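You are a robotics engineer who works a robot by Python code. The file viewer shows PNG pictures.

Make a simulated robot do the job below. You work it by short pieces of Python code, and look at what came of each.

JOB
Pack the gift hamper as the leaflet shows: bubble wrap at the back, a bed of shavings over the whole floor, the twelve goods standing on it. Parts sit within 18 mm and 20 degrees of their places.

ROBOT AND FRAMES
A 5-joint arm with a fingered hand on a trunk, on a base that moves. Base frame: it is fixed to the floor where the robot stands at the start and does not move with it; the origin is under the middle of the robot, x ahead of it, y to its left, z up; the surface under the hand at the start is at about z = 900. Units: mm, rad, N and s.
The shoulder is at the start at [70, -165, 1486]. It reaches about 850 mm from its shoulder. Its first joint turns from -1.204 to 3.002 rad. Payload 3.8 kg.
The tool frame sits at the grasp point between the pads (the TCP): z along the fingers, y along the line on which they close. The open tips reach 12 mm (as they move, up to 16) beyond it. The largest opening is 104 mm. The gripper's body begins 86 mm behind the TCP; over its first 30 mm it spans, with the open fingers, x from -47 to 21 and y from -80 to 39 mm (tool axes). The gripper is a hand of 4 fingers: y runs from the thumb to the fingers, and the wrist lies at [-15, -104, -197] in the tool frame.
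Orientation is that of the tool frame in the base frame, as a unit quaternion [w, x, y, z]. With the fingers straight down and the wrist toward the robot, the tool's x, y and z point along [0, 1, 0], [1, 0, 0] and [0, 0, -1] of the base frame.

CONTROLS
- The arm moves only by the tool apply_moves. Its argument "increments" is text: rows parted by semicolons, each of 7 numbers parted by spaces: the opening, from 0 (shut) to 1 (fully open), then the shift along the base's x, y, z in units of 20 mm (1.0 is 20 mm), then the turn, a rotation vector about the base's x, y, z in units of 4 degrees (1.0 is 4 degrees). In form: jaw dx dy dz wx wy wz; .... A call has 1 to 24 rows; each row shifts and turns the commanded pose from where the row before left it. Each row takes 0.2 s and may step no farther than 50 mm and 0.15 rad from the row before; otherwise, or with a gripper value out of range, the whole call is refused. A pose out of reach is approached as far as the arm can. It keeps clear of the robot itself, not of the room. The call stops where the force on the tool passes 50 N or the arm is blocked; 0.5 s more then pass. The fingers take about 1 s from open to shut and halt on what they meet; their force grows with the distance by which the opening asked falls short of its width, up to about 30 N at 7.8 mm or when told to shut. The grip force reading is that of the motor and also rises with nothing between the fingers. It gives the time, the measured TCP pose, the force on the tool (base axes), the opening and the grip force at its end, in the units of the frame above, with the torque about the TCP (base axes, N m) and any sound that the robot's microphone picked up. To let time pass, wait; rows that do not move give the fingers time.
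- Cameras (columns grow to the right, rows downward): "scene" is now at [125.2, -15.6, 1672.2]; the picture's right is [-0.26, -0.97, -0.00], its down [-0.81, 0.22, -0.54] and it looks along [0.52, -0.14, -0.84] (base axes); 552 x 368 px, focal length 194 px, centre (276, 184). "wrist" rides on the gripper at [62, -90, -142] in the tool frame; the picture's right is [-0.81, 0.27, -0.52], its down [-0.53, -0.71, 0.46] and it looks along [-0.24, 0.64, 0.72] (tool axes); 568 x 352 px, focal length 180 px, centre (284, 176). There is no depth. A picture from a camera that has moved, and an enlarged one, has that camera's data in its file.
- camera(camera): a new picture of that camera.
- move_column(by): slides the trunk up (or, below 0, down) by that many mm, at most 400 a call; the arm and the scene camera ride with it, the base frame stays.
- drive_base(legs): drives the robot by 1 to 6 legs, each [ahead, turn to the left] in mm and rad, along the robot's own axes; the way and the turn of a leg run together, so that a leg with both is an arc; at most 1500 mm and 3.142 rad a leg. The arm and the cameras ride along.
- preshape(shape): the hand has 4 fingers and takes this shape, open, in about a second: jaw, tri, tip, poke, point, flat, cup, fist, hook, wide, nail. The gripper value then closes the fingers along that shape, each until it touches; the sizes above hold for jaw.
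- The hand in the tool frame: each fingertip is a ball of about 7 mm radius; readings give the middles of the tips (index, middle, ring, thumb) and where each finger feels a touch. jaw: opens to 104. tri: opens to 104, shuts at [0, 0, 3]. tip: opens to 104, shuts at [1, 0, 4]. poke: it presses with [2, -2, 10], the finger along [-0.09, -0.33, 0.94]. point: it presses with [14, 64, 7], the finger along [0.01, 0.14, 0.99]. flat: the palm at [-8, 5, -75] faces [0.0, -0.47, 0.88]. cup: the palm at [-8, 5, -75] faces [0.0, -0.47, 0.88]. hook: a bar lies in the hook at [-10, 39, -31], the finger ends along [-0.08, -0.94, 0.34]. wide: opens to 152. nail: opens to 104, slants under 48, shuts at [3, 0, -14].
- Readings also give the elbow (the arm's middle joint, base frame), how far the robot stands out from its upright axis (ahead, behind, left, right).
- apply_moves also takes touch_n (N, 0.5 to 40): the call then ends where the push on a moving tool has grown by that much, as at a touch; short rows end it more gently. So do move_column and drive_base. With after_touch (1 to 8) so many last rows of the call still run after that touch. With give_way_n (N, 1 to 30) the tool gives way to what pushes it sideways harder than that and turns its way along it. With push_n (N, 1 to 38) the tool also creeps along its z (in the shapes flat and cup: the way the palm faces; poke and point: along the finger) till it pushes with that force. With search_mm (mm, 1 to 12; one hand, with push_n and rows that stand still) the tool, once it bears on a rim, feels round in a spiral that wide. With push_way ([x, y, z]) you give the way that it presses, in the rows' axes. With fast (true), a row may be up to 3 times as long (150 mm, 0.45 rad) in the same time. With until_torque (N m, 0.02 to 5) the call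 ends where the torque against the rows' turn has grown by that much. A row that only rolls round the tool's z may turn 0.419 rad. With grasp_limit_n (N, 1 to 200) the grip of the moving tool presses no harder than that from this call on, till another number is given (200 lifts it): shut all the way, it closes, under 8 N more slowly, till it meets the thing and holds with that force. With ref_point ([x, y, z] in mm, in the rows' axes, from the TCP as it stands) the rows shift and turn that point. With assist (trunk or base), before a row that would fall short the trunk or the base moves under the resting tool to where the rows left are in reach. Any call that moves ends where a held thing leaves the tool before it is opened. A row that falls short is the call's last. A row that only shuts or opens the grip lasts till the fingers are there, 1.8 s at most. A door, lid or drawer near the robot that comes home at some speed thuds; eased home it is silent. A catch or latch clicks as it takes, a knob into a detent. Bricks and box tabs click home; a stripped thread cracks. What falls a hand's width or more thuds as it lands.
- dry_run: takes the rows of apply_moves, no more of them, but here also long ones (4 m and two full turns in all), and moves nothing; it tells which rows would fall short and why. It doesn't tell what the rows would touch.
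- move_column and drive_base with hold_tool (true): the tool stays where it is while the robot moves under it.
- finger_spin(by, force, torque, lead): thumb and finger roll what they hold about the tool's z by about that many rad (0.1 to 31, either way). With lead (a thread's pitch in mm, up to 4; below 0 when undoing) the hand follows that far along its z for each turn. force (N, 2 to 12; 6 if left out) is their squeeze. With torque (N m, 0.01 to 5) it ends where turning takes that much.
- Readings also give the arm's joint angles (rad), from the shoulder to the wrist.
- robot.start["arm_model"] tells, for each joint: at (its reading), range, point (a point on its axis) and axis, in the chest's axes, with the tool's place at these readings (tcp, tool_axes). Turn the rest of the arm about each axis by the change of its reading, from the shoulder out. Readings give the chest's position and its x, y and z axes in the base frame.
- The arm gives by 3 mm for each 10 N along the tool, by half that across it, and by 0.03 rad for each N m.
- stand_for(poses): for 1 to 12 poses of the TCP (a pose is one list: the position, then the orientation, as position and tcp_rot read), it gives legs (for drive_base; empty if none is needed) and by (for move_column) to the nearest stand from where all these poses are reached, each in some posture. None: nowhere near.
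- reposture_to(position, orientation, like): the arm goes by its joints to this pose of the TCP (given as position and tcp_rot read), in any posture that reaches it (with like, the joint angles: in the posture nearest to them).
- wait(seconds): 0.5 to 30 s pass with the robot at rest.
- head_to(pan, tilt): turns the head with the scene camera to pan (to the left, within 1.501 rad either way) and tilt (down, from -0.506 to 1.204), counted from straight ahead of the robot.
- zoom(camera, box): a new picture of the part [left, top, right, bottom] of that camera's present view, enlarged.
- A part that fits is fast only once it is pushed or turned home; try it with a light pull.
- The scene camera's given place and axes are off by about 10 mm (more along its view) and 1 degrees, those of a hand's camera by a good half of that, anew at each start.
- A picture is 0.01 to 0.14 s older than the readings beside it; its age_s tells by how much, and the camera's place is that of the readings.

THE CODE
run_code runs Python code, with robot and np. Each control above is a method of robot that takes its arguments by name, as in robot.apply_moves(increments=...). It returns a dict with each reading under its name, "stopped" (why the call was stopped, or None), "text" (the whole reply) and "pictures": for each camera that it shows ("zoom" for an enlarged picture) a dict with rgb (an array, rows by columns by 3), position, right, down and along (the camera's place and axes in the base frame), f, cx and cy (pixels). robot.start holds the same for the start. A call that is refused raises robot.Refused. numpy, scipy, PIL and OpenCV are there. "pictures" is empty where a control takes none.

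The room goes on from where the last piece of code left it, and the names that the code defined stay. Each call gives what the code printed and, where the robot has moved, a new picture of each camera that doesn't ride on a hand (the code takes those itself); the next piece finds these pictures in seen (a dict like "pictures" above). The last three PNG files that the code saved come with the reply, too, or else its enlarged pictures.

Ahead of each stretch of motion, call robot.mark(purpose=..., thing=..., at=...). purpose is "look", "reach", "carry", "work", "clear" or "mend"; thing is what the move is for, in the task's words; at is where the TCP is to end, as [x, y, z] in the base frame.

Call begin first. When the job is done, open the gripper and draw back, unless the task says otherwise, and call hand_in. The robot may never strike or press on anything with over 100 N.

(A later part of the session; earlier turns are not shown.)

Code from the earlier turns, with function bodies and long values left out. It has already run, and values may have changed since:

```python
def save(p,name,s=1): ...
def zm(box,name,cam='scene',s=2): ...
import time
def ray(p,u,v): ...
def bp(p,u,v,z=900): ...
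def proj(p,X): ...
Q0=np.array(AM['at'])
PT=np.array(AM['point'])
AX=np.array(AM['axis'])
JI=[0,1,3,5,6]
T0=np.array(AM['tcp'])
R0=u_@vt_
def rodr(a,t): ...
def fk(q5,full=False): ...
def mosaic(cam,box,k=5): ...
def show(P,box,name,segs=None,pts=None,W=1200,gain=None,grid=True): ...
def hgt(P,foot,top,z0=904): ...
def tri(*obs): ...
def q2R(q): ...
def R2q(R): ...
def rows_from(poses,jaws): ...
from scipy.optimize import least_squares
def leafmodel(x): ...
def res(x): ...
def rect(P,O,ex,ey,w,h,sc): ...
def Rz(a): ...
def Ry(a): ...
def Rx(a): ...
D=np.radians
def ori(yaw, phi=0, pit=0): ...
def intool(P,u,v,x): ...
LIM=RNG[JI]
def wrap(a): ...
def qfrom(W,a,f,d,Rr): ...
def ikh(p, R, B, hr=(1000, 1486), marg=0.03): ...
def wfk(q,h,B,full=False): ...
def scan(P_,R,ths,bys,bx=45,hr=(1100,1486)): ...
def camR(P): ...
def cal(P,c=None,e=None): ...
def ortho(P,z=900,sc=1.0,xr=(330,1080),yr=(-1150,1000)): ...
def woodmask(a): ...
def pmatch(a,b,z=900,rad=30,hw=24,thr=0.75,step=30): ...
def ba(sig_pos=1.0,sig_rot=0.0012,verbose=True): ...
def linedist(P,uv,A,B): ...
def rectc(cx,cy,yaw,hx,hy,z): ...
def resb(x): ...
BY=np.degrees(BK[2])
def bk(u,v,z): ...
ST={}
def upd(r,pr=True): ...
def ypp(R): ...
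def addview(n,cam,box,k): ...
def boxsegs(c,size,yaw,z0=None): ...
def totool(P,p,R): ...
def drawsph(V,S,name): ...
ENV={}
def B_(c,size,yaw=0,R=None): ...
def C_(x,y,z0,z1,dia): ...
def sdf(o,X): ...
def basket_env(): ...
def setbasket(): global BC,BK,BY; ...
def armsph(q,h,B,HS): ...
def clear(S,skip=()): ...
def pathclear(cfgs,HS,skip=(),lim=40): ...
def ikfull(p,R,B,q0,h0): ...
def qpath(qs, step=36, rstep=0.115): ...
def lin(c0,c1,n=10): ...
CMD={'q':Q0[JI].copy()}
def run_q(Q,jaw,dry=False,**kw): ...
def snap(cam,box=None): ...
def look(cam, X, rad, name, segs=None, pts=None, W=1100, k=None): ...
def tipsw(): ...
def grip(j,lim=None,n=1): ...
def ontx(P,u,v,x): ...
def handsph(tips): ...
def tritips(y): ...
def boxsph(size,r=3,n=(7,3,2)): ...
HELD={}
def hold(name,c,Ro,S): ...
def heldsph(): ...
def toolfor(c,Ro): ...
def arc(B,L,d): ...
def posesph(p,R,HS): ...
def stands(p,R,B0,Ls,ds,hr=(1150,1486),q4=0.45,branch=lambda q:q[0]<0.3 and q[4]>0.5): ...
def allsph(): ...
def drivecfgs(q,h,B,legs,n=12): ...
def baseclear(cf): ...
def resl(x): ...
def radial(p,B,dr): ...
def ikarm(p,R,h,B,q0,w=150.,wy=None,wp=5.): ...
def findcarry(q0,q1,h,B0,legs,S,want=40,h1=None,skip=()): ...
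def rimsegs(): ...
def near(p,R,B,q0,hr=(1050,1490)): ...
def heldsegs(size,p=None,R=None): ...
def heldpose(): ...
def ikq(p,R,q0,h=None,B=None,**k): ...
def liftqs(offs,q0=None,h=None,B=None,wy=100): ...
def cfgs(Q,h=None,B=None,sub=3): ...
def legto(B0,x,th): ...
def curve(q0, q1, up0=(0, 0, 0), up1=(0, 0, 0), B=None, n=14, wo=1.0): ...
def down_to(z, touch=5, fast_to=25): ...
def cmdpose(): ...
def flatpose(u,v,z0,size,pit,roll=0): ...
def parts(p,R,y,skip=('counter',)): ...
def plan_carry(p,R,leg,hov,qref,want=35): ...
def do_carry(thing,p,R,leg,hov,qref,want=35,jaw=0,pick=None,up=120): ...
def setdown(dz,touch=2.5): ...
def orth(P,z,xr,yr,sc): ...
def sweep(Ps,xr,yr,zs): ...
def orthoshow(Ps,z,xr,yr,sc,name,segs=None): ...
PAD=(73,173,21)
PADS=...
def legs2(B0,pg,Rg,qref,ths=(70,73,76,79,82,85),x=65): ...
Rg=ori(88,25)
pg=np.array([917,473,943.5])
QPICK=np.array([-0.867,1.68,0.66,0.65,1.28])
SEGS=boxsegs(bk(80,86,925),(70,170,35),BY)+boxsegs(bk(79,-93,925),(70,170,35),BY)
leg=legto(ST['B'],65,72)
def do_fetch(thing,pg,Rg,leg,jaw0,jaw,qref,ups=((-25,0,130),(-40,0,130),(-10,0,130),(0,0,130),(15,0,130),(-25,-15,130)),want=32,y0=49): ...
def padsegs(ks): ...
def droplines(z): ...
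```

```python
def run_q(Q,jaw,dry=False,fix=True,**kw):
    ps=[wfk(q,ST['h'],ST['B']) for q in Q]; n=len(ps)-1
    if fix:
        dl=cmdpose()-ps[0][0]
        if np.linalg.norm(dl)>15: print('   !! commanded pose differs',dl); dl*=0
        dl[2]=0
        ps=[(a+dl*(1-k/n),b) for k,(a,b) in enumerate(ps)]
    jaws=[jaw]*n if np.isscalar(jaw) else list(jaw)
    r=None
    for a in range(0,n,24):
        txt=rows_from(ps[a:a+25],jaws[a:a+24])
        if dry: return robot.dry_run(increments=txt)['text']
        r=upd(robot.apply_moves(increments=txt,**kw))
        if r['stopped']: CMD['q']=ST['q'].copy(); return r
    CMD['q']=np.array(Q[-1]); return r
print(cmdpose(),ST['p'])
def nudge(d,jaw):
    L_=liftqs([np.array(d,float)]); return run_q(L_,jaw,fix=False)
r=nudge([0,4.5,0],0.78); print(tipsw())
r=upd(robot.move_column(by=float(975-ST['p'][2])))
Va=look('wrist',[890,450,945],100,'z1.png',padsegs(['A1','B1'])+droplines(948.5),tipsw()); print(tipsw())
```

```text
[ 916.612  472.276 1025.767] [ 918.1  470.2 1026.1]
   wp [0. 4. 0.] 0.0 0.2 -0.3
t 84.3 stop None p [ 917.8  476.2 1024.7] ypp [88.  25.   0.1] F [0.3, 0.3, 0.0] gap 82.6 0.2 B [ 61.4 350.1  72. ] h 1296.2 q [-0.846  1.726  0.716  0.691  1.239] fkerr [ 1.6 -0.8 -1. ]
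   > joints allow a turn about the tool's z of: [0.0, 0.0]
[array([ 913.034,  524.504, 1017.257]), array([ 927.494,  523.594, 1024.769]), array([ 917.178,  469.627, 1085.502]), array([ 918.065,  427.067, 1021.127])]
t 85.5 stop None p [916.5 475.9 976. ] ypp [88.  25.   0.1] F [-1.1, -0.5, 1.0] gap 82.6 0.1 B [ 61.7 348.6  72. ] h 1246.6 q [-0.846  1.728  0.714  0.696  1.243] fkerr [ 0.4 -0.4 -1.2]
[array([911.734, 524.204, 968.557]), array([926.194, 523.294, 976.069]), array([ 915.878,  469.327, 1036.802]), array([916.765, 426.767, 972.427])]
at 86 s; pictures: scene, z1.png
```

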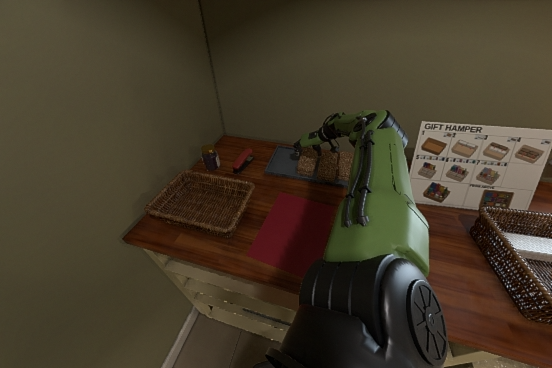

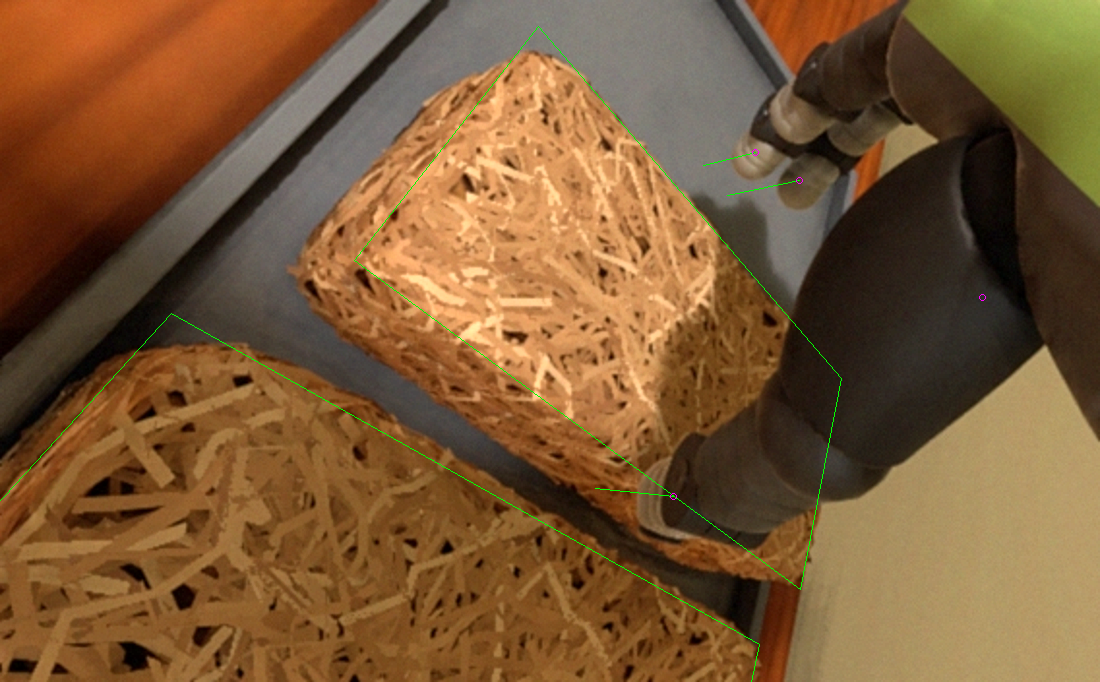

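```python
r=upd(robot.move_column(by=float(943.5-ST['p'][2]),touch_n=3))
if not r['stopped'] and 'touch' not in r:
    r=grip(0,8)
else: CMD['q']=ST['q'].copy()
Va=look('wrist',[890,460,945],100,'z1.png',padsegs(['A1','B1']),tipsw()); print(tipsw())
Vb=look('scene',[910,480,950],110,'z2.png',padsegs(['A1','B1']),tipsw())
```

```text
t 88.0 stop None p [917.4 475.3 944.2] ypp [88.  25.   0.1] F [0.0, -0.3, 0.1] gap 82.6 0.0 B [ 61.8 348.2  72. ] h 1214.4 q [-0.846  1.728  0.712  0.696  1.241] fkerr [ 0.5 -0.1 -1.3]
t 89.0 stop None p [917.3 475.1 943.9] ypp [88.  25.   0.1] F [-0.7, 0.1, 0.0] gap 73.6 2.8 B [ 61.8 348.2  72. ] h 1214.4 q [-0.846  1.728  0.712  0.695  1.241] fkerr [ 0.2 -0.2 -1.6]
   > mean force: [-0.08, 0.04, -0.45]
   > touch: [[9.0, 34.7, 4.2], -, -, [-0.1, -39.2, 3.1]]
   > joints allow a turn about the tool's z of: [0.0, 0.0]
   tips [[9.1, 41.0, 3.8], [-9.0, 42.7, 3.8], [-25.3, -6.5, -55.3], [0.9, -46.3, 3.1]]
[array([912.072, 516.316, 936.676]), array([928.53 , 517.437, 944.316]), array([ 916.678,  468.527, 1004.702]), array([916.195, 428.815, 940.641])]
at 89 s; pictures: scene, z1.png, z2.png
```

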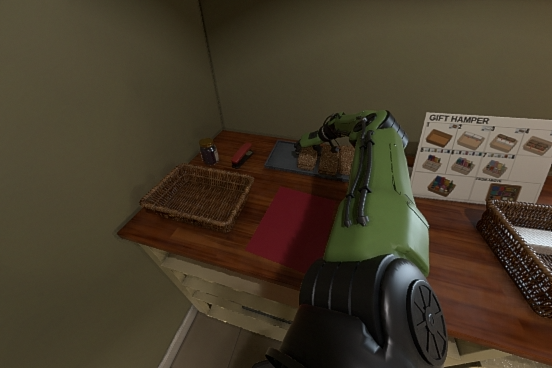

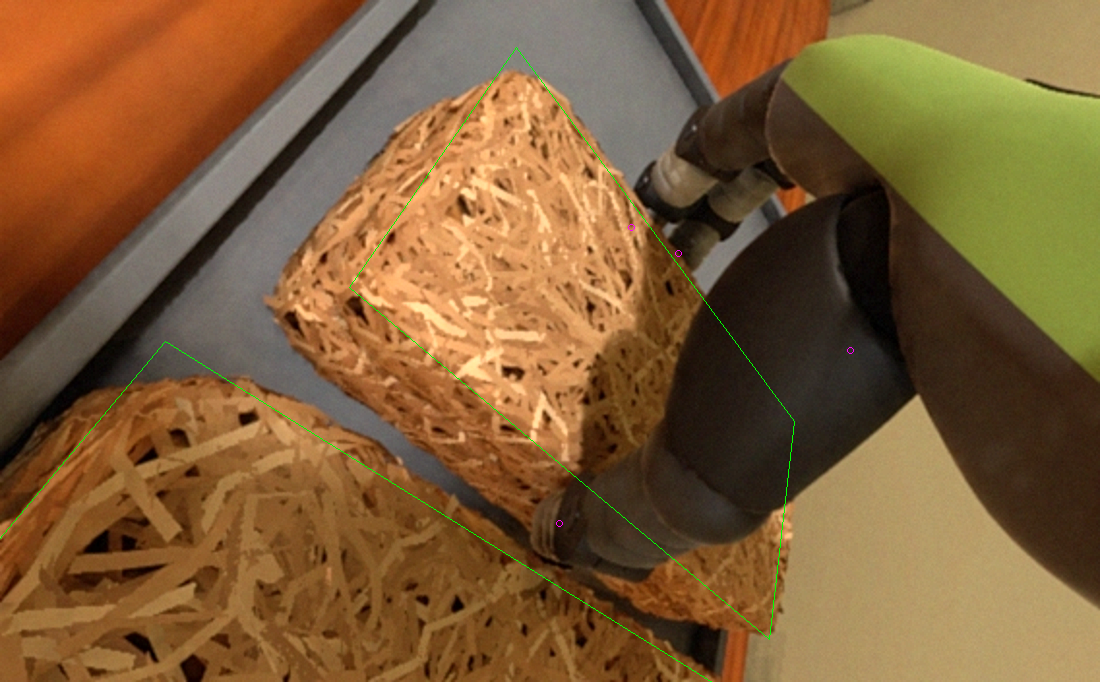

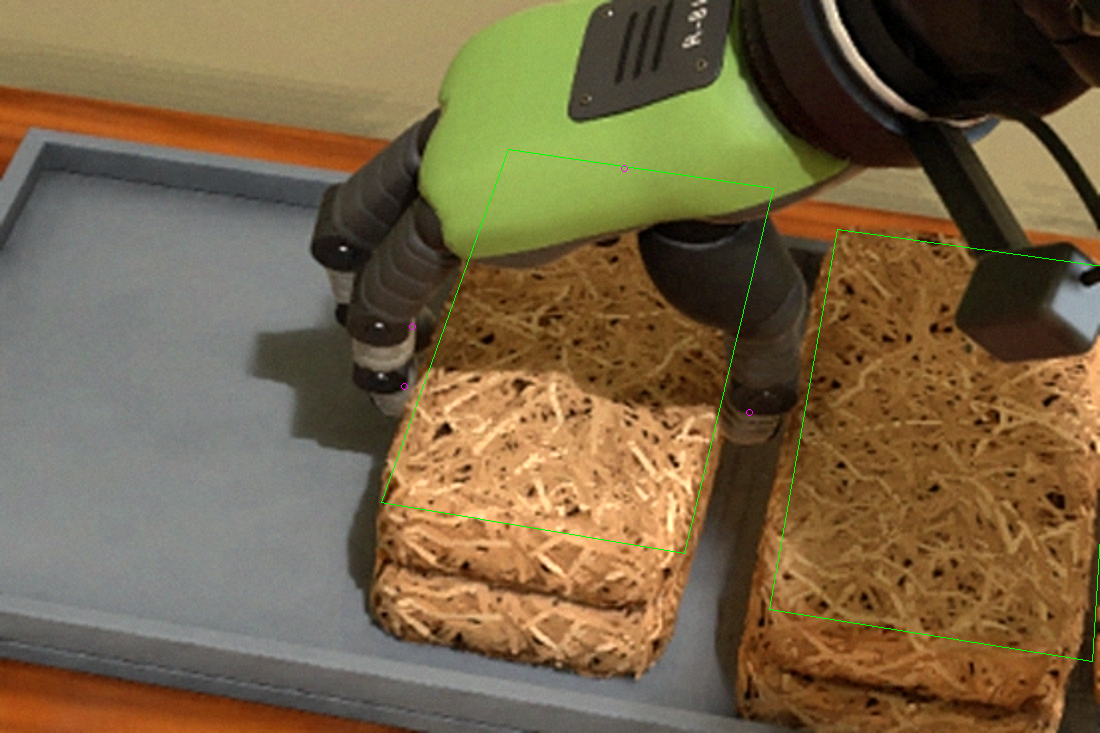

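```python
r=grip(0,10,2)
def holdpad(k):
    t=np.array(ST['fingertips']); ym=((t[0,1]+t[1,1])/2+t[3,1])/2
    c=np.array(PADS[k][0],float); yv=ST['R'][:,1].copy(); yv[2]=0; yv/=np.linalg.norm(yv)
    c+=yv*(ym-(c-ST['p'])@yv)
    hold(k,c,Rz(np.arctan2(yv[1],yv[0])),boxsph(PAD,3,(3,7,2))); ENV.pop(k); print(HELD['c'])
holdpad('A1')
for u,v,pit,roll in ((82,88,0,0),(82,88,6,0),(82,88,10,0),(82,88,14,0)):
    print(u,v,pit,roll,parts(*toolfor(*flatpose(u,v,943,PAD,pit,roll)),49))
```

```text
t 89.8 stop None p [917.6 475.9 943.6] ypp [88.  25.   0.1] F [-0.4, 0.4, -0.2] gap 69.3 9.9 B [ 61.8 348.2  72. ] h 1214.4 q [-0.846  1.728  0.716  0.691  1.243] fkerr [ 1.  -0.2 -1.1]
   > mean force: [0.15, -0.04, -0.33]
   > touch: [[8.6, 35.5, 4.1], [-8.9, 35.8, 3.5], -, [-0.2, -38.9, 3.1]]
   > joints allow a turn about the tool's z of: [0.0, 0.0]
   tips [[9.1, 41.0, 3.8], [-9.0, 41.6, 3.7], [-25.3, -7.3, -62.2], [0.2, -43.3, 3.3]]
[-8.089 -1.008  9.94 ]
82 88 0 0 {'fing': ('basket', -11.9), 'thumb': ('b2', 8.4), 'body': ('basket', 32.5), 'cam': ('basket', 48.0), 'held': ('b2', 0.0)}
82 88 6 0 {'fing': ('basket', -4.8), 'thumb': ('b2', 8.3), 'body': ('basket', 43.5), 'cam': ('basket', 41.2), 'held': ('b2', 0.3)}
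82 88 10 0 {'fing': ('basket', -0.6), 'thumb': ('b2', 8.3), 'body': ('basket', 50.8), 'cam': ('basket', 35.9), 'held': ('b2', 0.5)}
82 88 14 0 {'fing': ('basket', 2.5), 'thumb': ('b2', 8.3), 'body': ('basket', 57.3), 'cam': ('basket', 30.1), 'held': ('b2', 0.6)}
at 90 s; pictures: scene
```

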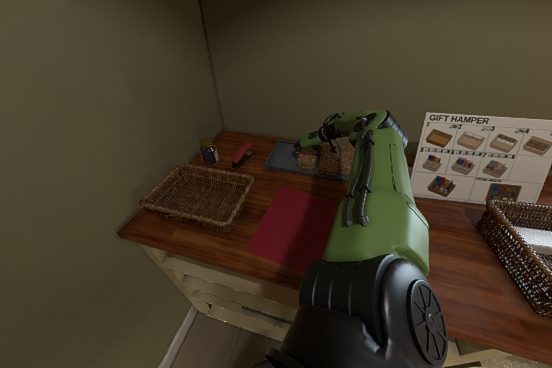

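```python
c,Ro=flatpose(82.5,88,943,PAD,14); p,R=toolfor(c,Ro)
def bestleg(p,R,Ls,ds,hwant,pr=True):
    out=[]
    for L,d,B,q,h in stands(p,R,ST['B'],Ls,ds,hr=(1200,1430),q4=0.6):
        q2,h2=near(p,R,(B[0],B[1],B[2]+D(0.5)),q); q3,h3=near(p,R,(B[0],B[1],B[2]-D(0.5)),q)
        if q2 is None or q3 is None: continue
        sens=max(np.abs(q2-q).max(),np.abs(q3-q).max())
        cost=abs(L)/100+abs(d)/25+np.linalg.norm(q-QPICK)*1.2+sens*25+abs(h-hwant)/100
        out.append((cost,L,d,np.round(B[:2]),q,h,sens))
    out.sort(key=lambda a:a[0])
    if pr:
        for o in out[:5]: print(round(o[0],2),o[1],o[2],o[3],o[4].round(2),round(o[5]),round(o[6],3))
    return [[float(out[0][1]),float(D(out[0][2]))]],out[0][4]
leg,qp=bestleg(p,R,range(-240,1,30),range(-60,-19,4),1290)
```

```text
4.48 0 -60 [ 62. 348.] [-0.71  1.66  1.42 -0.3   1.48] 1292 0.023
4.76 0 -56 [ 62. 348.] [-0.63  1.47  1.34 -0.27  1.32] 1334 0.026
4.82 -30 -56 [ 41. 328.] [-0.71  1.61  1.4  -0.33  1.47] 1308 0.024
4.97 -30 -60 [ 41. 329.] [-0.77  1.79  1.44 -0.33  1.62] 1273 0.021
4.99 -60 -56 [ 20. 308.] [-0.78  1.74  1.42 -0.36  1.63] 1288 0.022
at 90 s; pictures: none, as the robot has not moved
```

```python
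qp=do_carry('shavings',p,R,leg,45,qp)
Va=look('wrist',ST['p'],150,'z1.png',heldsegs(PAD)+rimsegs()+SEGS,tipsw()); Vb=look('scene',ST['p'],170,'z2.png',heldsegs(PAD)+rimsegs()+SEGS,tipsw())
Vp=look('scene',[925,380,930],150,'z3.png',padsegs(['A2','B1','C1']))
```

```text
qc [-0.586  1.969  1.115  0.152  1.276] {} {'wall': (34.5, 'sph69', '9/24'), 'leaflet': (35.0, 'sph83', '14/24')} base 26.3
t 91.6 stop None p [ 916.7  475.9 1066.7] ypp [88.  25.   0.1] F [0.3, -0.1, -0.1] gap 69.1 10.2 B [ 62.8 348.6  72. ] h 1337.1 q [-0.846  1.728  0.717  0.691  1.241] fkerr [-0.6 -0.8 -0.5]
   > touch: [[8.7, 36.5, 3.7], [-8.9, 36.6, 4.4], -, [0.3, -37.9, 2.6]]
t 93.7 stop None p [ 899.2  676.6 1217.1] ypp [80.2 42.2 17. ] F [-0.3, 0.4, 0.4] gap 69.1 9.9 B [ 61.3 348.9  72. ] h 1339.2 q [-0.592  1.967  1.115  0.148  1.283] fkerr [ 1.5 -0.2 -1.3]
   > touch: [[8.9, 35.9, 3.6], [-9.6, 35.7, 4.5], -, [-0.1, -38.5, 3.3]]
   > joints allow a turn about the tool's z of: [0.175, 0.0]
t 96.8 stop None p [ 767.  -209.5 1218.7] ypp [20.3 42.1 17.3] F [-0.9, 0.2, 0.3] gap 69.1 10.2 B [ 60.6 348.9  12.2] h 1336.2 q [-0.585  1.967  1.11   0.161  1.279] fkerr [ 2.3 -0.3 -0.2]
   > touch: [[9.0, 36.6, 3.5], [-9.0, 36.4, 4.3], -, [0.1, -38.1, 3.1]]
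[-0.709  1.661  1.412 -0.293  1.486] 1291.9902280494305 {'basket': (15.0, 'sph0', '44/45')}
t 100.3 stop None p [ 654.2 -207.2 1011.1] ypp [-2.1 23.7 15.6] F [0.5, 1.2, 0.1] gap 66.8 9.9 B [ 60.3 348.9  12.2] h 1336.5 q [-0.707  1.658  1.415 -0.295  1.489] fkerr [ 1.4 -0.5 -0.7]
   > touch: [[9.1, 36.0, 3.7], [-8.9, 35.7, 4.1], -, [0.6, -38.4, 2.8]]
   > joints allow a turn about the tool's z of: [0.0, 0.0]
   held at u,v,z [  80.1   88.9 1005.3] yaw,pitch,roll [ -0.2 -14.2   0.5] lowest 986.2
target [ 653.04  -208.179  967.694] off [ 1.2  1.  43.4]
at 100 s; pictures: scene, z1.png, z2.png, z3.png
```

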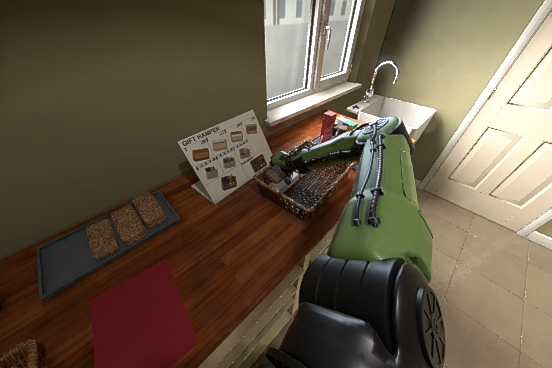

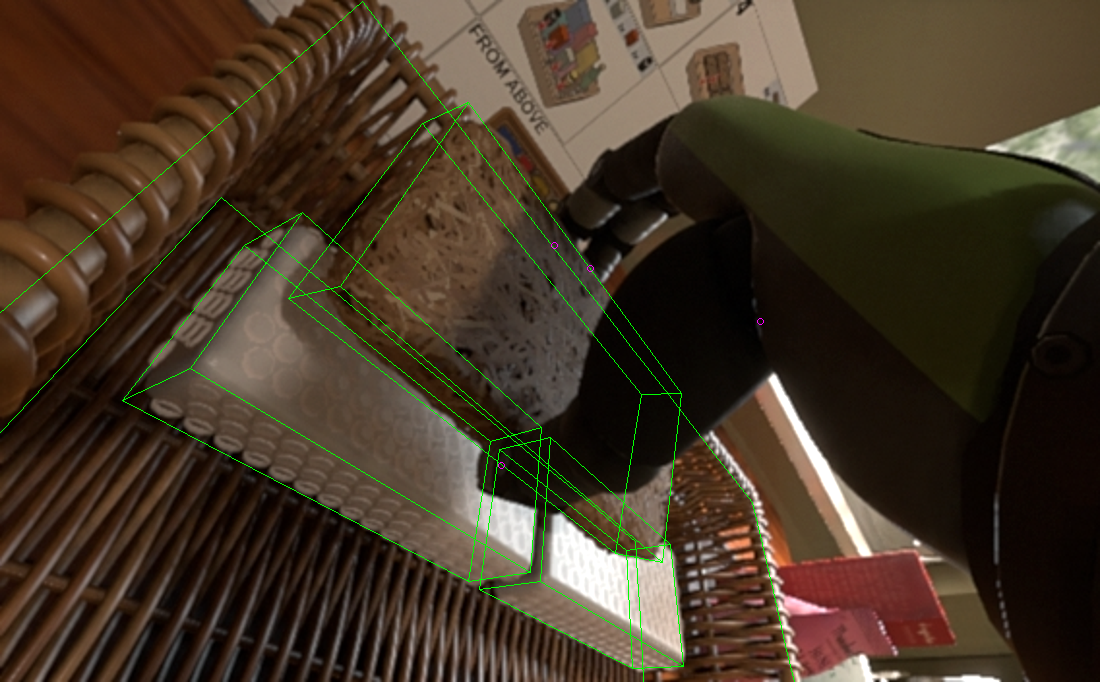

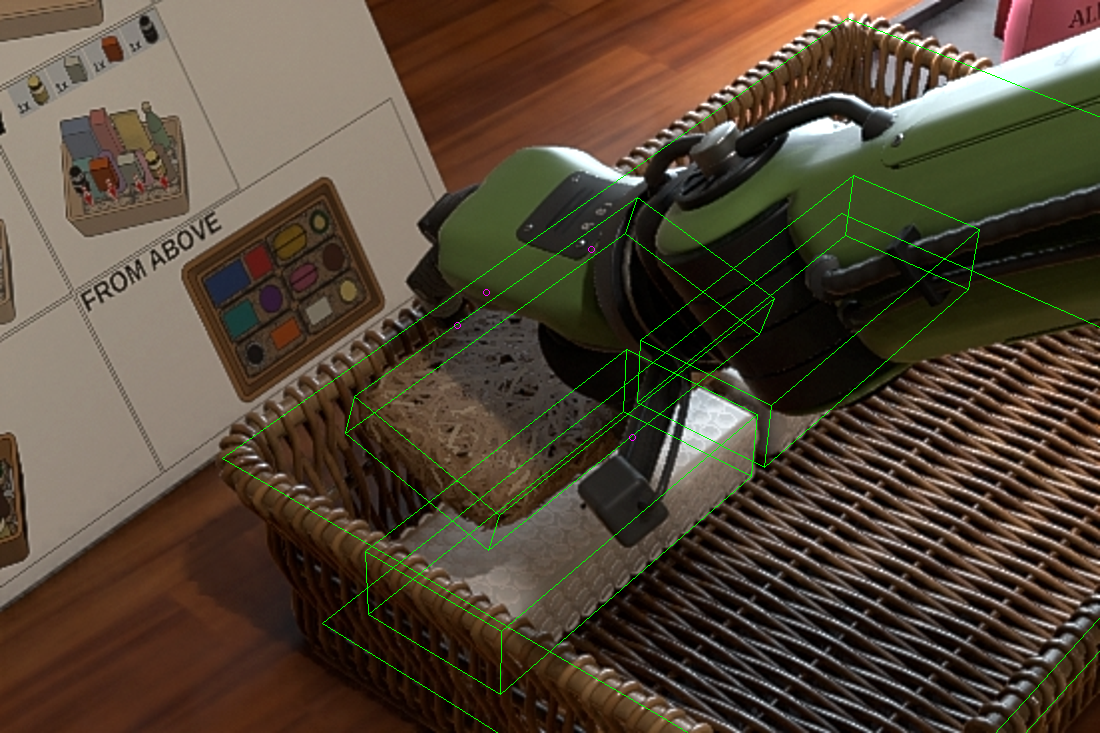

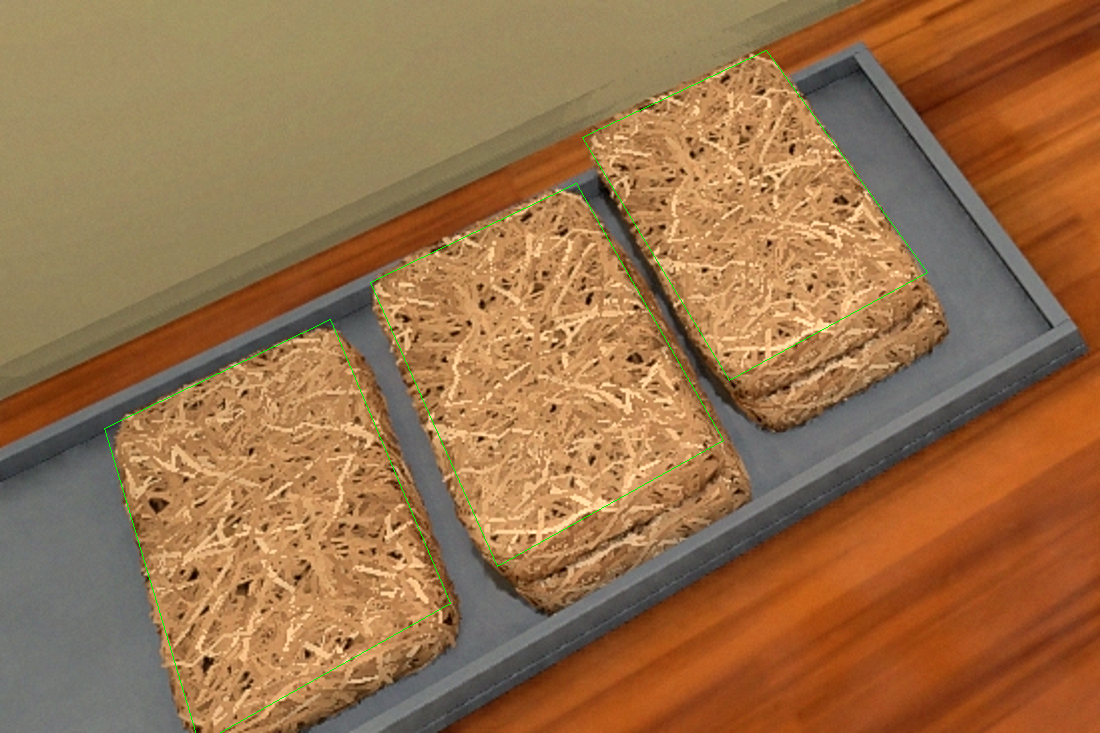

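```python
orthoshow([Vp],948,(800,1040),(230,540),3.5,'z3.png',padsegs(['B1','C1']))
r=setdown(-45)
if ST['p'][2]<p[2]+5:
    robot.mark(purpose='clear',thing='shavings',at=(ST['p']+[0,0,100]).round().tolist())
    r=grip(0.78); HELD.clear()
SEGS=boxsegs(bk(83,89,953.5),PAD,BY)+boxsegs(bk(79,-93,925),(70,170,35),BY)
Va=look('wrist',ST['p'],150,'z1.png',SEGS+rimsegs(),tipsw()); Vb=look('scene',ST['p'],170,'z2.png',SEGS+rimsegs(),tipsw())
```

```text
t 103.3 stop the force on the tool changed by as much as was asked; the commanded pose is now the measured one p [ 654.5 -207.8  973. ] ypp [-2.  23.8 15.6] F [0.6, 0.5, 1.3] gap 67.8 9.7 B [ 61.7 349.7  12.2] h 1297.9 q [-0.71   1.662  1.412 -0.293  1.494] fkerr [-0.1 -1.2 -0.8]
   > touch: [[9.1, 36.5, 3.6], [-9.0, 35.7, 3.7], -, [-0.9, -37.8, 2.4]]
   > stopped: the force on the tool changed by as much as was asked; the commanded pose is now the measured one
   held at u,v,z [ 80.4  88.3 967.3] yaw,pitch,roll [ -0.2 -14.1   0.4] lowest 948.3
at 103 s; pictures: scene, z3.png, z1.png, z2.png
```

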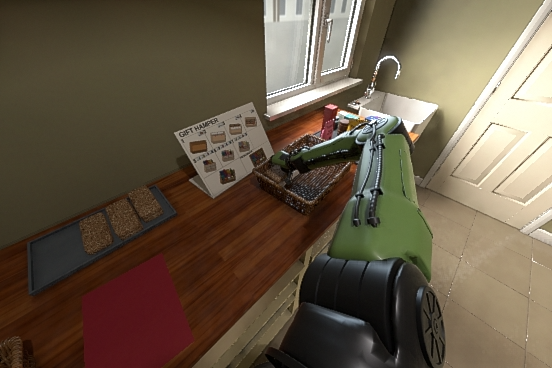

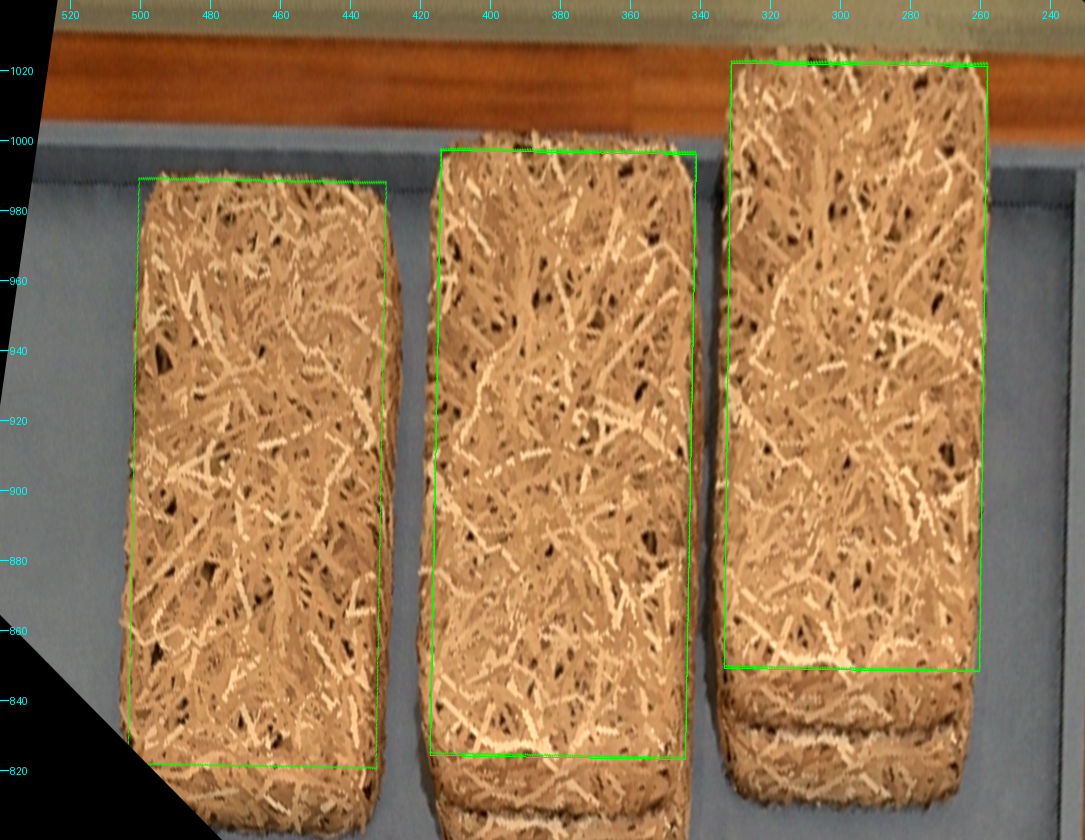

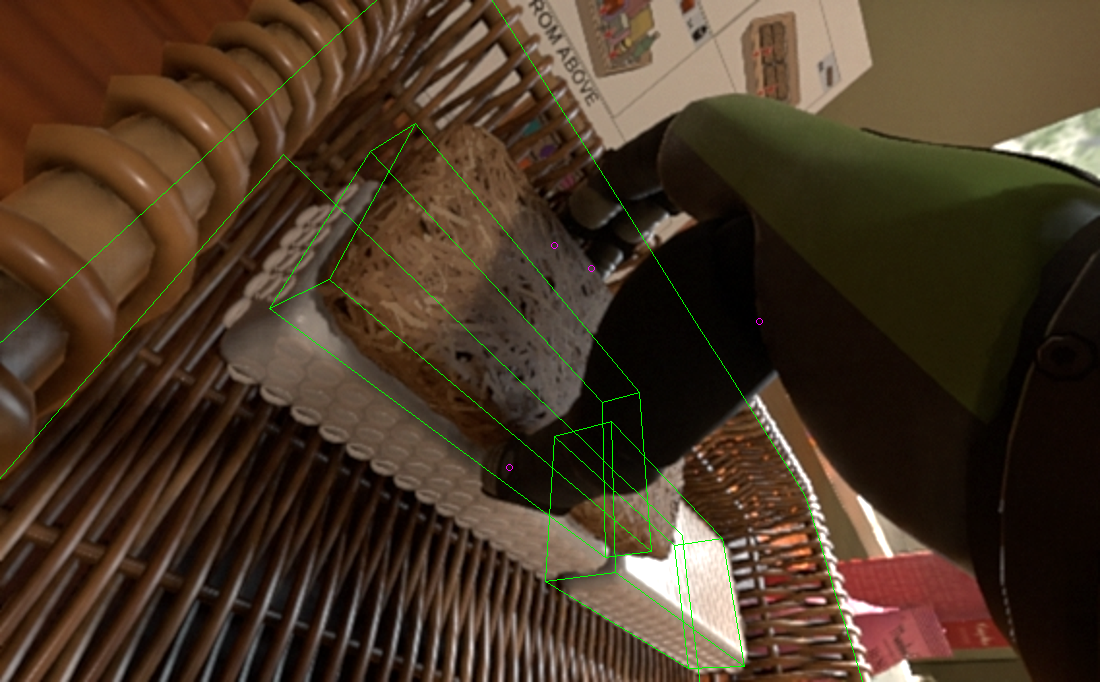

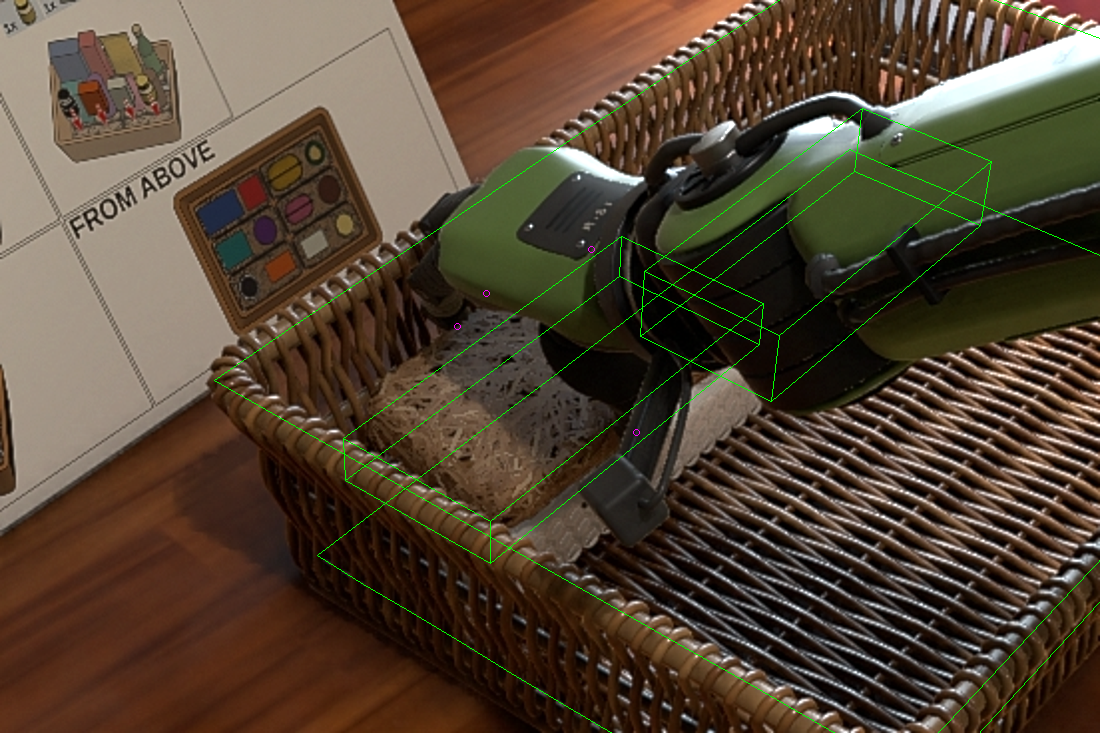

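```python
robot.mark(purpose='clear',thing='shavings',at=(ST['p']+[0,0,100]).round().tolist())
r=grip(0.78); HELD.clear()
SEGS=boxsegs(bk(83,88,956),PAD,BY)+boxsegs(bk(79,-93,926),(70,170,36),BY)
Va=look('wrist',ST['p'],150,'z1.png',SEGS+rimsegs(),tipsw()); Vb=look('scene',ST['p'],170,'z2.png',SEGS+rimsegs(),tipsw())
ENV['b1']=[B_(bk(79,-93,926),(70,170,37),BY)]; ENV['b2']=[B_(bk(80,86,926),(70,170,37),BY)]; ENV['p2']=[B_(bk(83,88,955.5),PAD,BY)]
PADS['B1']=([912,380,938],-0.9); PADS['C1']=([937,296.5,938],-0.7); PADS['A2']=([930,472,917],-1.5); PADS['B2']=([912,380,917],-0.9);PADS['C2']=([937,296.5,917],-0.7)
for k in ('B1','C1','A2','B2','C2'): ENV[k]=[B_(PADS[k][0],(173,73,21),PADS[k][1])]
Rg=ori(89,24); pg=np.array([903,392,943.5])
legs2(ST['B'],pg,Rg,QPICK,ths=(55,58,61,64,67,70,73,76))
```

```text
t 104.6 stop None p [ 653.1 -209.   972. ] ypp [-2.2 23.6 15.6] F [0.0, -0.3, -0.5] gap 79.6 0.1 B [ 62.  349.4  12.2] h 1297.9 q [-0.707  1.658  1.412 -0.293  1.489] fkerr [-1.4 -1.8 -1.4]
   > mean force: [-0.07, 0.31, 0.72]
   > joints allow a turn about the tool's z of: [0.0, -0.349]
   tips [[9.0, 47.1, 3.9], [-9.4, 47.1, 3.7], [-25.1, -6.3, -56.9], [0.3, -48.8, 2.8]]
55 [3.69 0.75] [ 65. 351.] [-0.79  2.    0.86  0.79  1.29] 1129
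58 [3.77 0.8 ] [ 65. 352.] [-0.81  1.9   0.86  0.74  1.23] 1169
61 [3.85 0.85] [ 65. 352.] [-0.82  1.82  0.84  0.73  1.18] 1200
64 [3.95 0.9 ] [ 65. 352.] [-0.83  1.73  0.8   0.73  1.14] 1225
67 [4.05 0.96] [ 65. 352.] [-0.83  1.66  0.76  0.74  1.1 ] 1246
70 [4.16 1.01] [ 65. 352.] [-0.83  1.58  0.7   0.76  1.07] 1263
73 [4.27 1.06] [ 65. 352.] [-0.82  1.52  0.63  0.8   1.04] 1277
76 [4.4  1.11] [ 65. 352.] [-0.81  1.46  0.55  0.84  1.02] 1287
at 105 s; pictures: scene, z1.png, z2.png
```

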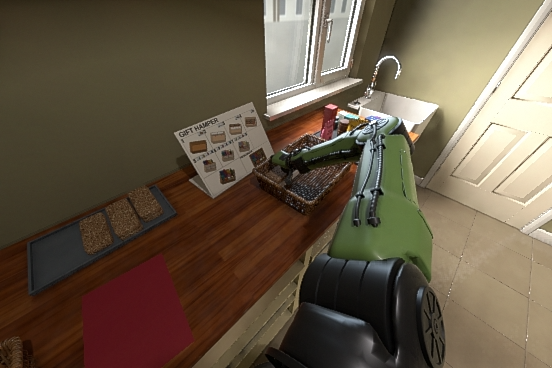

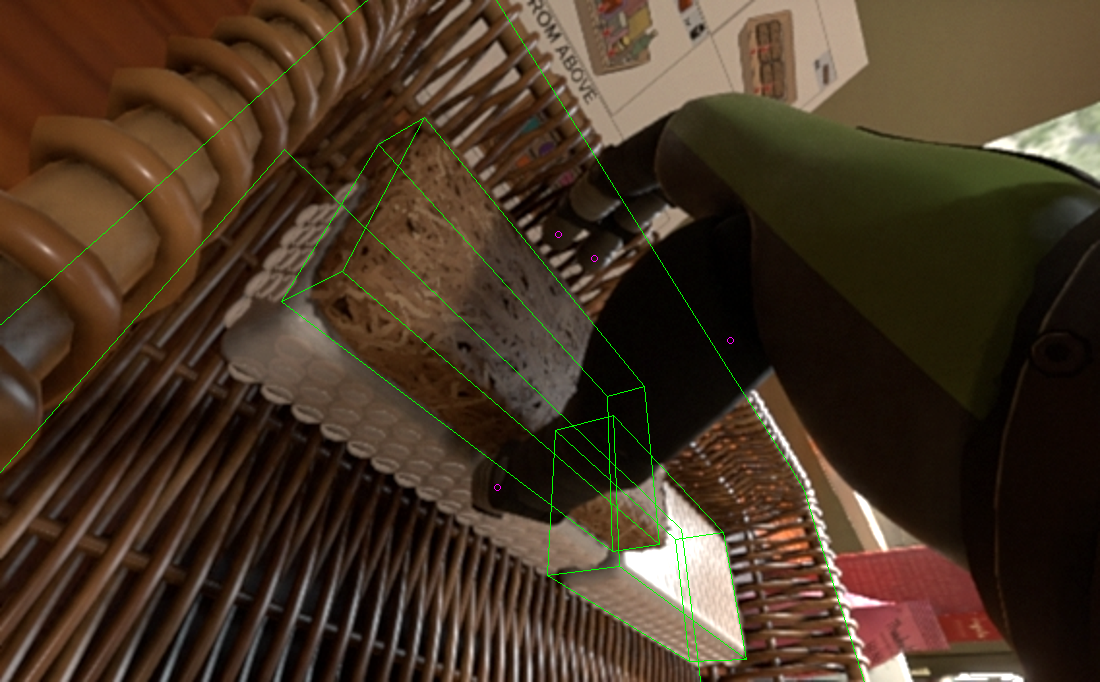

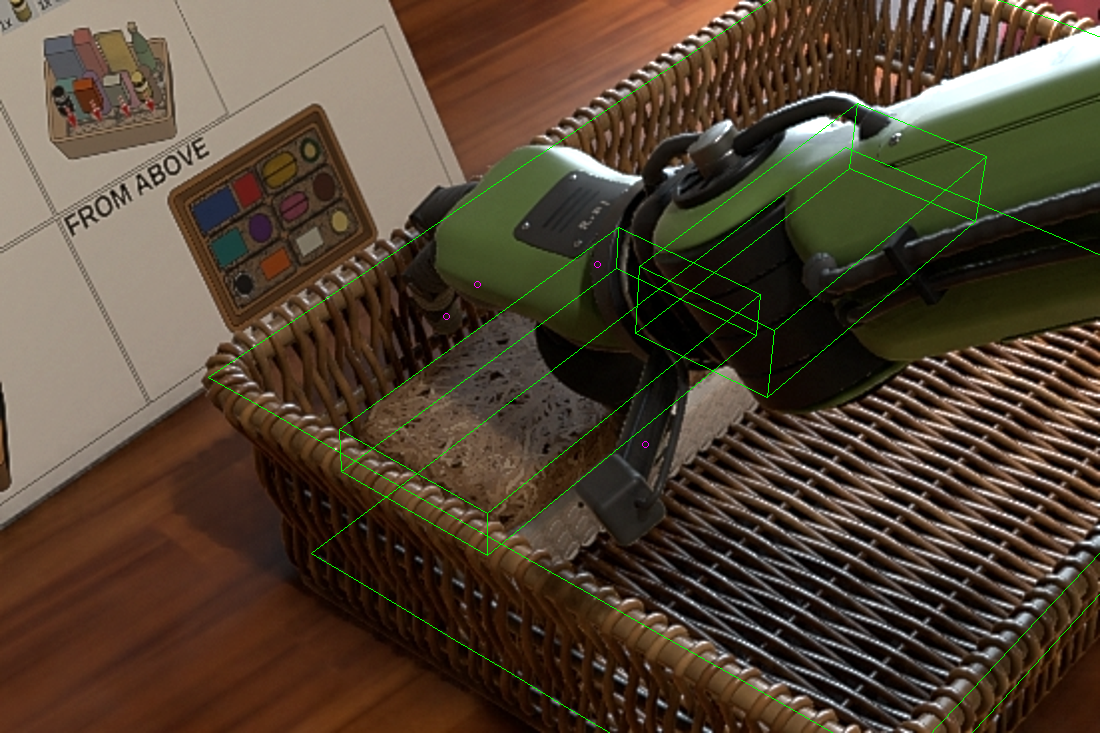

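```python
pg=np.array([901,387.5,945]); Rg=ori(89,24)
leg=[[0.0,float(D(65)-ST['B'][2])]]
SEGS=boxsegs(bk(83,86,956),PAD,BY)+boxsegs(bk(79,-93,926),(70,170,36),BY)
Vk=do_fetch('shavings',pg,Rg,leg,0.78,0.8,QPICK)
Va=look('wrist',[890,370,945],110,'z1.png',padsegs(['B1','C1'])+droplines(948.5),tipsw()); print(tipsw())
```

```text
False 610 (-25, 0, 130) [-0.657  1.677  1.733 -0.236  1.362] 14 {'basket': (-12.6, 'sph31', '24/39'), 'b2': (10.5, 'sph30', '0/39'), 'p2': (2.5, 'sph30', '4/39')} {'basket': (32.0, 'sph34', '0/24'), 'counter': (47.9, 'sph30', '0/24'), 'B1': (33.6, 'sph10', '14/24'), 'basket2': (35.8, 'sph5', '24/24')} {'B1': (10.5, 'sph30', '16/27')}
False 610 (-40, 0, 130) [-0.657  1.677  1.733 -0.236  1.362] 15 {'basket': (-13.3, 'sph31', '26/42'), 'b2': (10.5, 'sph30', '0/42'), 'p2': (3.6, 'sph30', '4/42')} {'basket': (32.0, 'sph34', '0/24'), 'counter': (47.9, 'sph30', '0/24'), 'B1': (33.6, 'sph10', '14/24'), 'basket2': (35.8, 'sph5', '24/24')} {'B1': (10.5, 'sph30', '16/27')}
False 610 (-10, 0, 130) [-0.657  1.677  1.733 -0.236  1.362] 13 {'basket': (-11.8, 'sph31', '23/36'), 'b2': (10.5, 'sph30', '0/36'), 'p2': (1.3, 'sph30', '4/36')} {'basket': (32.0, 'sph34', '0/24'), 'counter': (47.9, 'sph30', '0/24'), 'B1': (33.6, 'sph10', '14/24'), 'basket2': (35.8, 'sph5', '24/24')} {'B1': (10.5, 'sph30', '16/27')}
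False 610 (0, 0, 130) [-0.657  1.677  1.733 -0.236  1.362] 13 {'basket': (-11.6, 'sph31', '23/36'), 'b2': (10.5, 'sph30', '0/36'), 'p2': (0.7, 'sph30', '4/36')} {'basket': (32.0, 'sph34', '0/24'), 'counter': (47.9, 'sph30', '0/24'), 'B1': (33.6, 'sph10', '14/24'), 'basket2': (35.8, 'sph5', '24/24')} {'B1': (10.5, 'sph30', '16/27')}
False 610 (15, 0, 130) [-0.657  1.677  1.733 -0.236  1.362] 12 {'basket': (-11.6, 'sph32', '21/33'), 'b2': (10.5, 'sph30', '0/33'), 'p2': (-0.2, 'sph30', '3/33')} {'basket': (32.0, 'sph34', '0/24'), 'counter': (47.9, 'sph30', '0/24'), 'B1': (33.6, 'sph10', '14/24'), 'basket2': (35.8, 'sph5', '24/24')} {'B1': (10.5, 'sph30', '16/27')}
False 610 (-25, -15, 130) [-0.657  1.677  1.733 -0.236  1.362] 14 {'basket': (-13.3, 'sph32', '25/39'), 'b2': (10.5, 'sph30', '0/39'), 'p2': (2.6, 'sph30', '4/39')} {'basket': (32.0, 'sph34', '0/24'), 'counter': (47.9, 'sph30', '0/24'), 'B1': (33.6, 'sph10', '14/24'), 'basket2': (35.8, 'sph5', '24/24')} {'B1': (10.5, 'sph30', '16/27')}
Traceback (most recent call last):
  File "code75", line 5, in <module>
    Vk=do_fetch('shavings',pg,Rg,leg,0.78,0.8,QPICK)
  File "code67", line 14, in do_fetch
    assert best and baseclear(drivecfgs(qc,h,ST['B'],leg))>15
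           ^^^^^^^^^^^^^^^^^^^^^^^^^^^^^^^^^^^^^^^^^^^^^^^^^^
AssertionError
at 105 s; pictures: none, as the robot has not moved
```

```python
from scipy.interpolate import BSpline
def rodrB(a,t):
    K=np.array([[0,-a[2],a[1]],[a[2],0,-a[0]],[-a[1],a[0],0]])
    return np.eye(3)+np.sin(t)[:,None,None]*K+(1-np.cos(t))[:,None,None]*(K@K)
def fkB(Q,H,Bs):
    n=len(Q); R=rodrB(np.array([0,0,1.]),Bs[:,2]); t=np.c_[Bs[:,0],Bs[:,1],H]; pts=[]
    for k,i in enumerate(JI):
        pts.append(R@PT[i]+t); Ri=rodrB(AX[i],Q[:,k]-Q0[i]); ti=PT[i]-Ri@PT[i]
        t=np.einsum('nij,nj->ni',R,ti)+t; R=R@Ri
    return R@T0+t,R@R0,pts
SA=np.linspace(0,1,7)[None,:,None]
def sphB(Q,H,Bs,S):
    p,R,pts=fkB(Q,H,Bs)
    X=np.concatenate([p[:,None]+np.einsum('nij,mj->nmi',R,S[:,:3]),pts[1][:,None]*(1-SA)+pts[2][:,None]*SA,pts[2][:,None]*(1-SA)+pts[3][:,None]*SA],1)
    return X,np.r_[S[:,3],np.linspace(75,62,7),np.linspace(62,46,7)],p,R
def basis(nc,s):
    kn=np.r_[[0]*3,np.linspace(0,1,nc-2),[1]*3]; return BSpline(kn,np.eye(nc),3)(s)
def plan(q0,q1,h,B0,S,legs=None,want=32,upv=None,wup=0.,init=None,skip=(),nc=6,ramp=0.3,m0=2.5,h1=None,verbose=True):
    # joint splines: q0 -> (carry pose, held through the drive) -> q1
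    h1=h if h1 is None else h1
    ns=22; ss=np.linspace(0,1,ns)
    if legs:
        dc=np.array([c[2] for c in drivecfgs(None,h,B0,legs,max(8,int(sum(abs(L)/45+abs(d)/0.055 for L,d in legs)/len(legs))))]); B1=dc[-1]
        M1_=basis(nc,ss**1.5); M2_=basis(nc,1-ss[::-1]**1.5)
        def build(x):
            C=np.vstack([q0,x.reshape(-1,5),q1]); return C,np.vstack([M1_@C[:nc],np.tile(C[nc-1],(len(dc),1)),M2_@C[nc-1:]])
        Bs=np.vstack([np.tile(B0,(ns,1)),dc,np.tile(B1,(ns,1))]); H=np.r_[[h]*ns,[h]*len(dc),[h1]*ns]; ncs=2*nc-1
    else:
        nc+=2; ns=34; ss=np.linspace(0,1,ns); M1_=basis(nc,ss*ss*(3-2*ss))
        def build(x):
            C=np.vstack([q0,x.reshape(-1,5),q1]); return C,M1_@C
        Bs=np.tile(B0,(ns,1)); H=np.full(ns,float(h)); ncs=nc
    def mk(off):
        s=np.linspace(0,1,ncs)[1:-1,None]; return (q0*(1-s)+q1*s+np.sin(np.pi*s)**0.7*np.array(off)).ravel()
    inits=[mk(o) for o in (init or ([0,0.25,0,0,0],[0,0.2,0.6,-0.4,0]))]
    out=[]
    for x0 in inits:
        X,rad,p,R=sphB(build(x0)[1],H,Bs,S)
        obs=[(n,o) for n,L in ENV.items() if n not in skip for o in L if (sdf(o,X[::2,::3].reshape(-1,3))).min()<260]
        e0=np.array([(sdf(o,X[0])-rad).min() for _,o in obs]); e1=np.array([(sdf(o,X[-1])-rad).min() for _,o in obs])
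        def dists(X): return np.array([(sdf(o,X.reshape(-1,3)).reshape(X.shape[:2])-rad) for _,o in obs])
        def res(x):
            C,Q=build(x); X,_,p,R=sphB(Q,H,Bs,S)
            d0=np.linalg.norm(p-p[0],axis=1); d1=np.linalg.norm(p-p[-1],axis=1)
            mg=np.minimum(want,np.minimum(np.minimum(e0,want)[:,None]-0.5+ramp*np.maximum(d0-15,0),np.minimum(e1,want)[:,None]-0.5+ramp*np.maximum(d1-15,0)))
            mg=np.minimum(mg,np.minimum(m0+ramp*d0,m0+ramp*d1))
            v=np.maximum(0,mg[:,:,None]-dists(X)); pen=np.sqrt((v**2).sum(2)+1e-9).ravel()*8
            pc=fkB(C,np.zeros(len(C)),np.zeros((len(C),3)))[0]
            r=[pen,(np.diff(C,axis=0)*[1.3,1.3,1,0.8,0.7]).ravel()*110,np.diff(pc,axis=0).ravel()*0.45,np.diff(C,2,axis=0).ravel()*70,np.maximum(0,np.maximum(LIM[:,0]+.08-Q,Q-LIM[:,1]+.08)).ravel()*2000,np.maximum(0,0.3-Q[:,2])*500]
            if upv is not None: r.append(((R@upv)[:,:2]).ravel()*wup)
            return np.concatenate(r)
        s=least_squares(res,x0,max_nfev=25,diff_step=1e-4,ftol=3e-3)
        C,Q=build(s.x); X,_,p,R=sphB(Q,H,Bs,S); dd=dists(X).min(2)
        rep={}
        for (n,_),d in zip(obs,dd):
            if d.min()<want-4 and (n not in rep or d.min()<rep[n][0]): rep[n]=(round(float(d.min()),1),int(d.argmin()))
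        viol=s.fun[:len(obs)*len(Q)].max()/8
        out.append(dict(cost=s.cost,viol=viol,rep=rep,Q1=Q[:ns],Q2=Q[-ns:],qc=C[nc-1] if legs else None,n=len(Q),p=p,tilt=None if upv is None else np.degrees(np.arccos(np.clip((R@upv)[:,2],-1,1))).max()))
    out.sort(key=lambda o:o['cost'])
    if verbose:
        for o in out: print('   plan cost %.0f viol %.1f'%(o['cost'],o['viol']),'qc',o['qc'],'of',o['n'],o['rep'],'tilt',o['tilt'],'zmax',o['p'][:,2].max().round())
    return out[0]
def thin(Q,eps=0.004):
    out=[Q[0]]
    for q in Q[1:-1]:
        if np.abs(q-out[-1]).max()>eps: out.append(q)
    if len(out)>1 and np.abs(Q[-1]-out[-1]).max()<eps: out.pop()
    return out+[Q[-1]]
t=time.time()
Bn=arc(ST['B'],*leg[0]); qg,hg=near(pg,Rg,Bn,QPICK)
PL=plan(CMD['q'],qg,ST['h'],ST['B'],handsph(ST['fingertips']),leg); print(time.time()-t)
print(qpath(thin(PL['Q1'])).round(2)); print(qpath(thin(PL['Q2'])).round(2))
```

```text
plan cost 8035 viol 0.6 qc [-0.459  1.704  1.336 -1.156  1.031] of 61 {'basket': (1.9, 0), 'b2': (10.5, 0), 'p2': (4.7, 0)} tilt None zmax 1194.0
   plan cost 22333 viol 1.8 qc [-0.87   1.844  2.171 -0.966  0.415] of 61 {'basket': (1.8, 1), 'b2': (10.5, 0), 'p2': (4.5, 1)} tilt None zmax 1071.0
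19.097182989120483
[[-0.71  1.66  1.41 -0.29  1.49]
 [-0.7   1.66  1.42 -0.36  1.47]
 [-0.68  1.65  1.44 -0.48  1.42]
 [-0.66  1.64  1.45 -0.6   1.37]
 [-0.63  1.63  1.47 -0.72  1.32]
 [-0.61  1.63  1.47 -0.83  1.27]
 [-0.58  1.63  1.47 -0.94  1.21]
 [-0.55  1.64  1.47 -1.03  1.16]
 [-0.52  1.65  1.44 -1.11  1.11]
 [-0.49  1.67  1.41 -1.15  1.07]
 [-0.47  1.69  1.36 -1.16  1.04]
 [-0.46  1.7   1.34 -1.16  1.03]]
[[-0.46  1.7   1.34 -1.16  1.03]
 [-0.47  1.7   1.31 -1.08  1.03]
 [-0.5   1.69  1.27 -0.93  1.02]
 [-0.53  1.68  1.23 -0.79  1.02]
 [-0.55  1.68  1.19 -0.64  1.02]
 [-0.58  1.67  1.14 -0.49  1.03]
 [-0.61  1.67  1.09 -0.34  1.04]
 [-0.64  1.67  1.05 -0.19  1.05]
 [-0.67  1.68  1.   -0.04  1.06]
 [-0.7   1.68  0.96  0.11  1.07]
 [-0.73  1.69  0.92  0.26  1.08]
 [-0.76  1.69  0.87  0.4   1.1 ]
 [-0.79  1.7   0.83  0.55  1.11]
 [-0.82  1.7   0.79  0.69  1.12]
 [-0.83  1.71  0.78  0.74  1.13]]
at 105 s; pictures: none, as the robot has not moved
```

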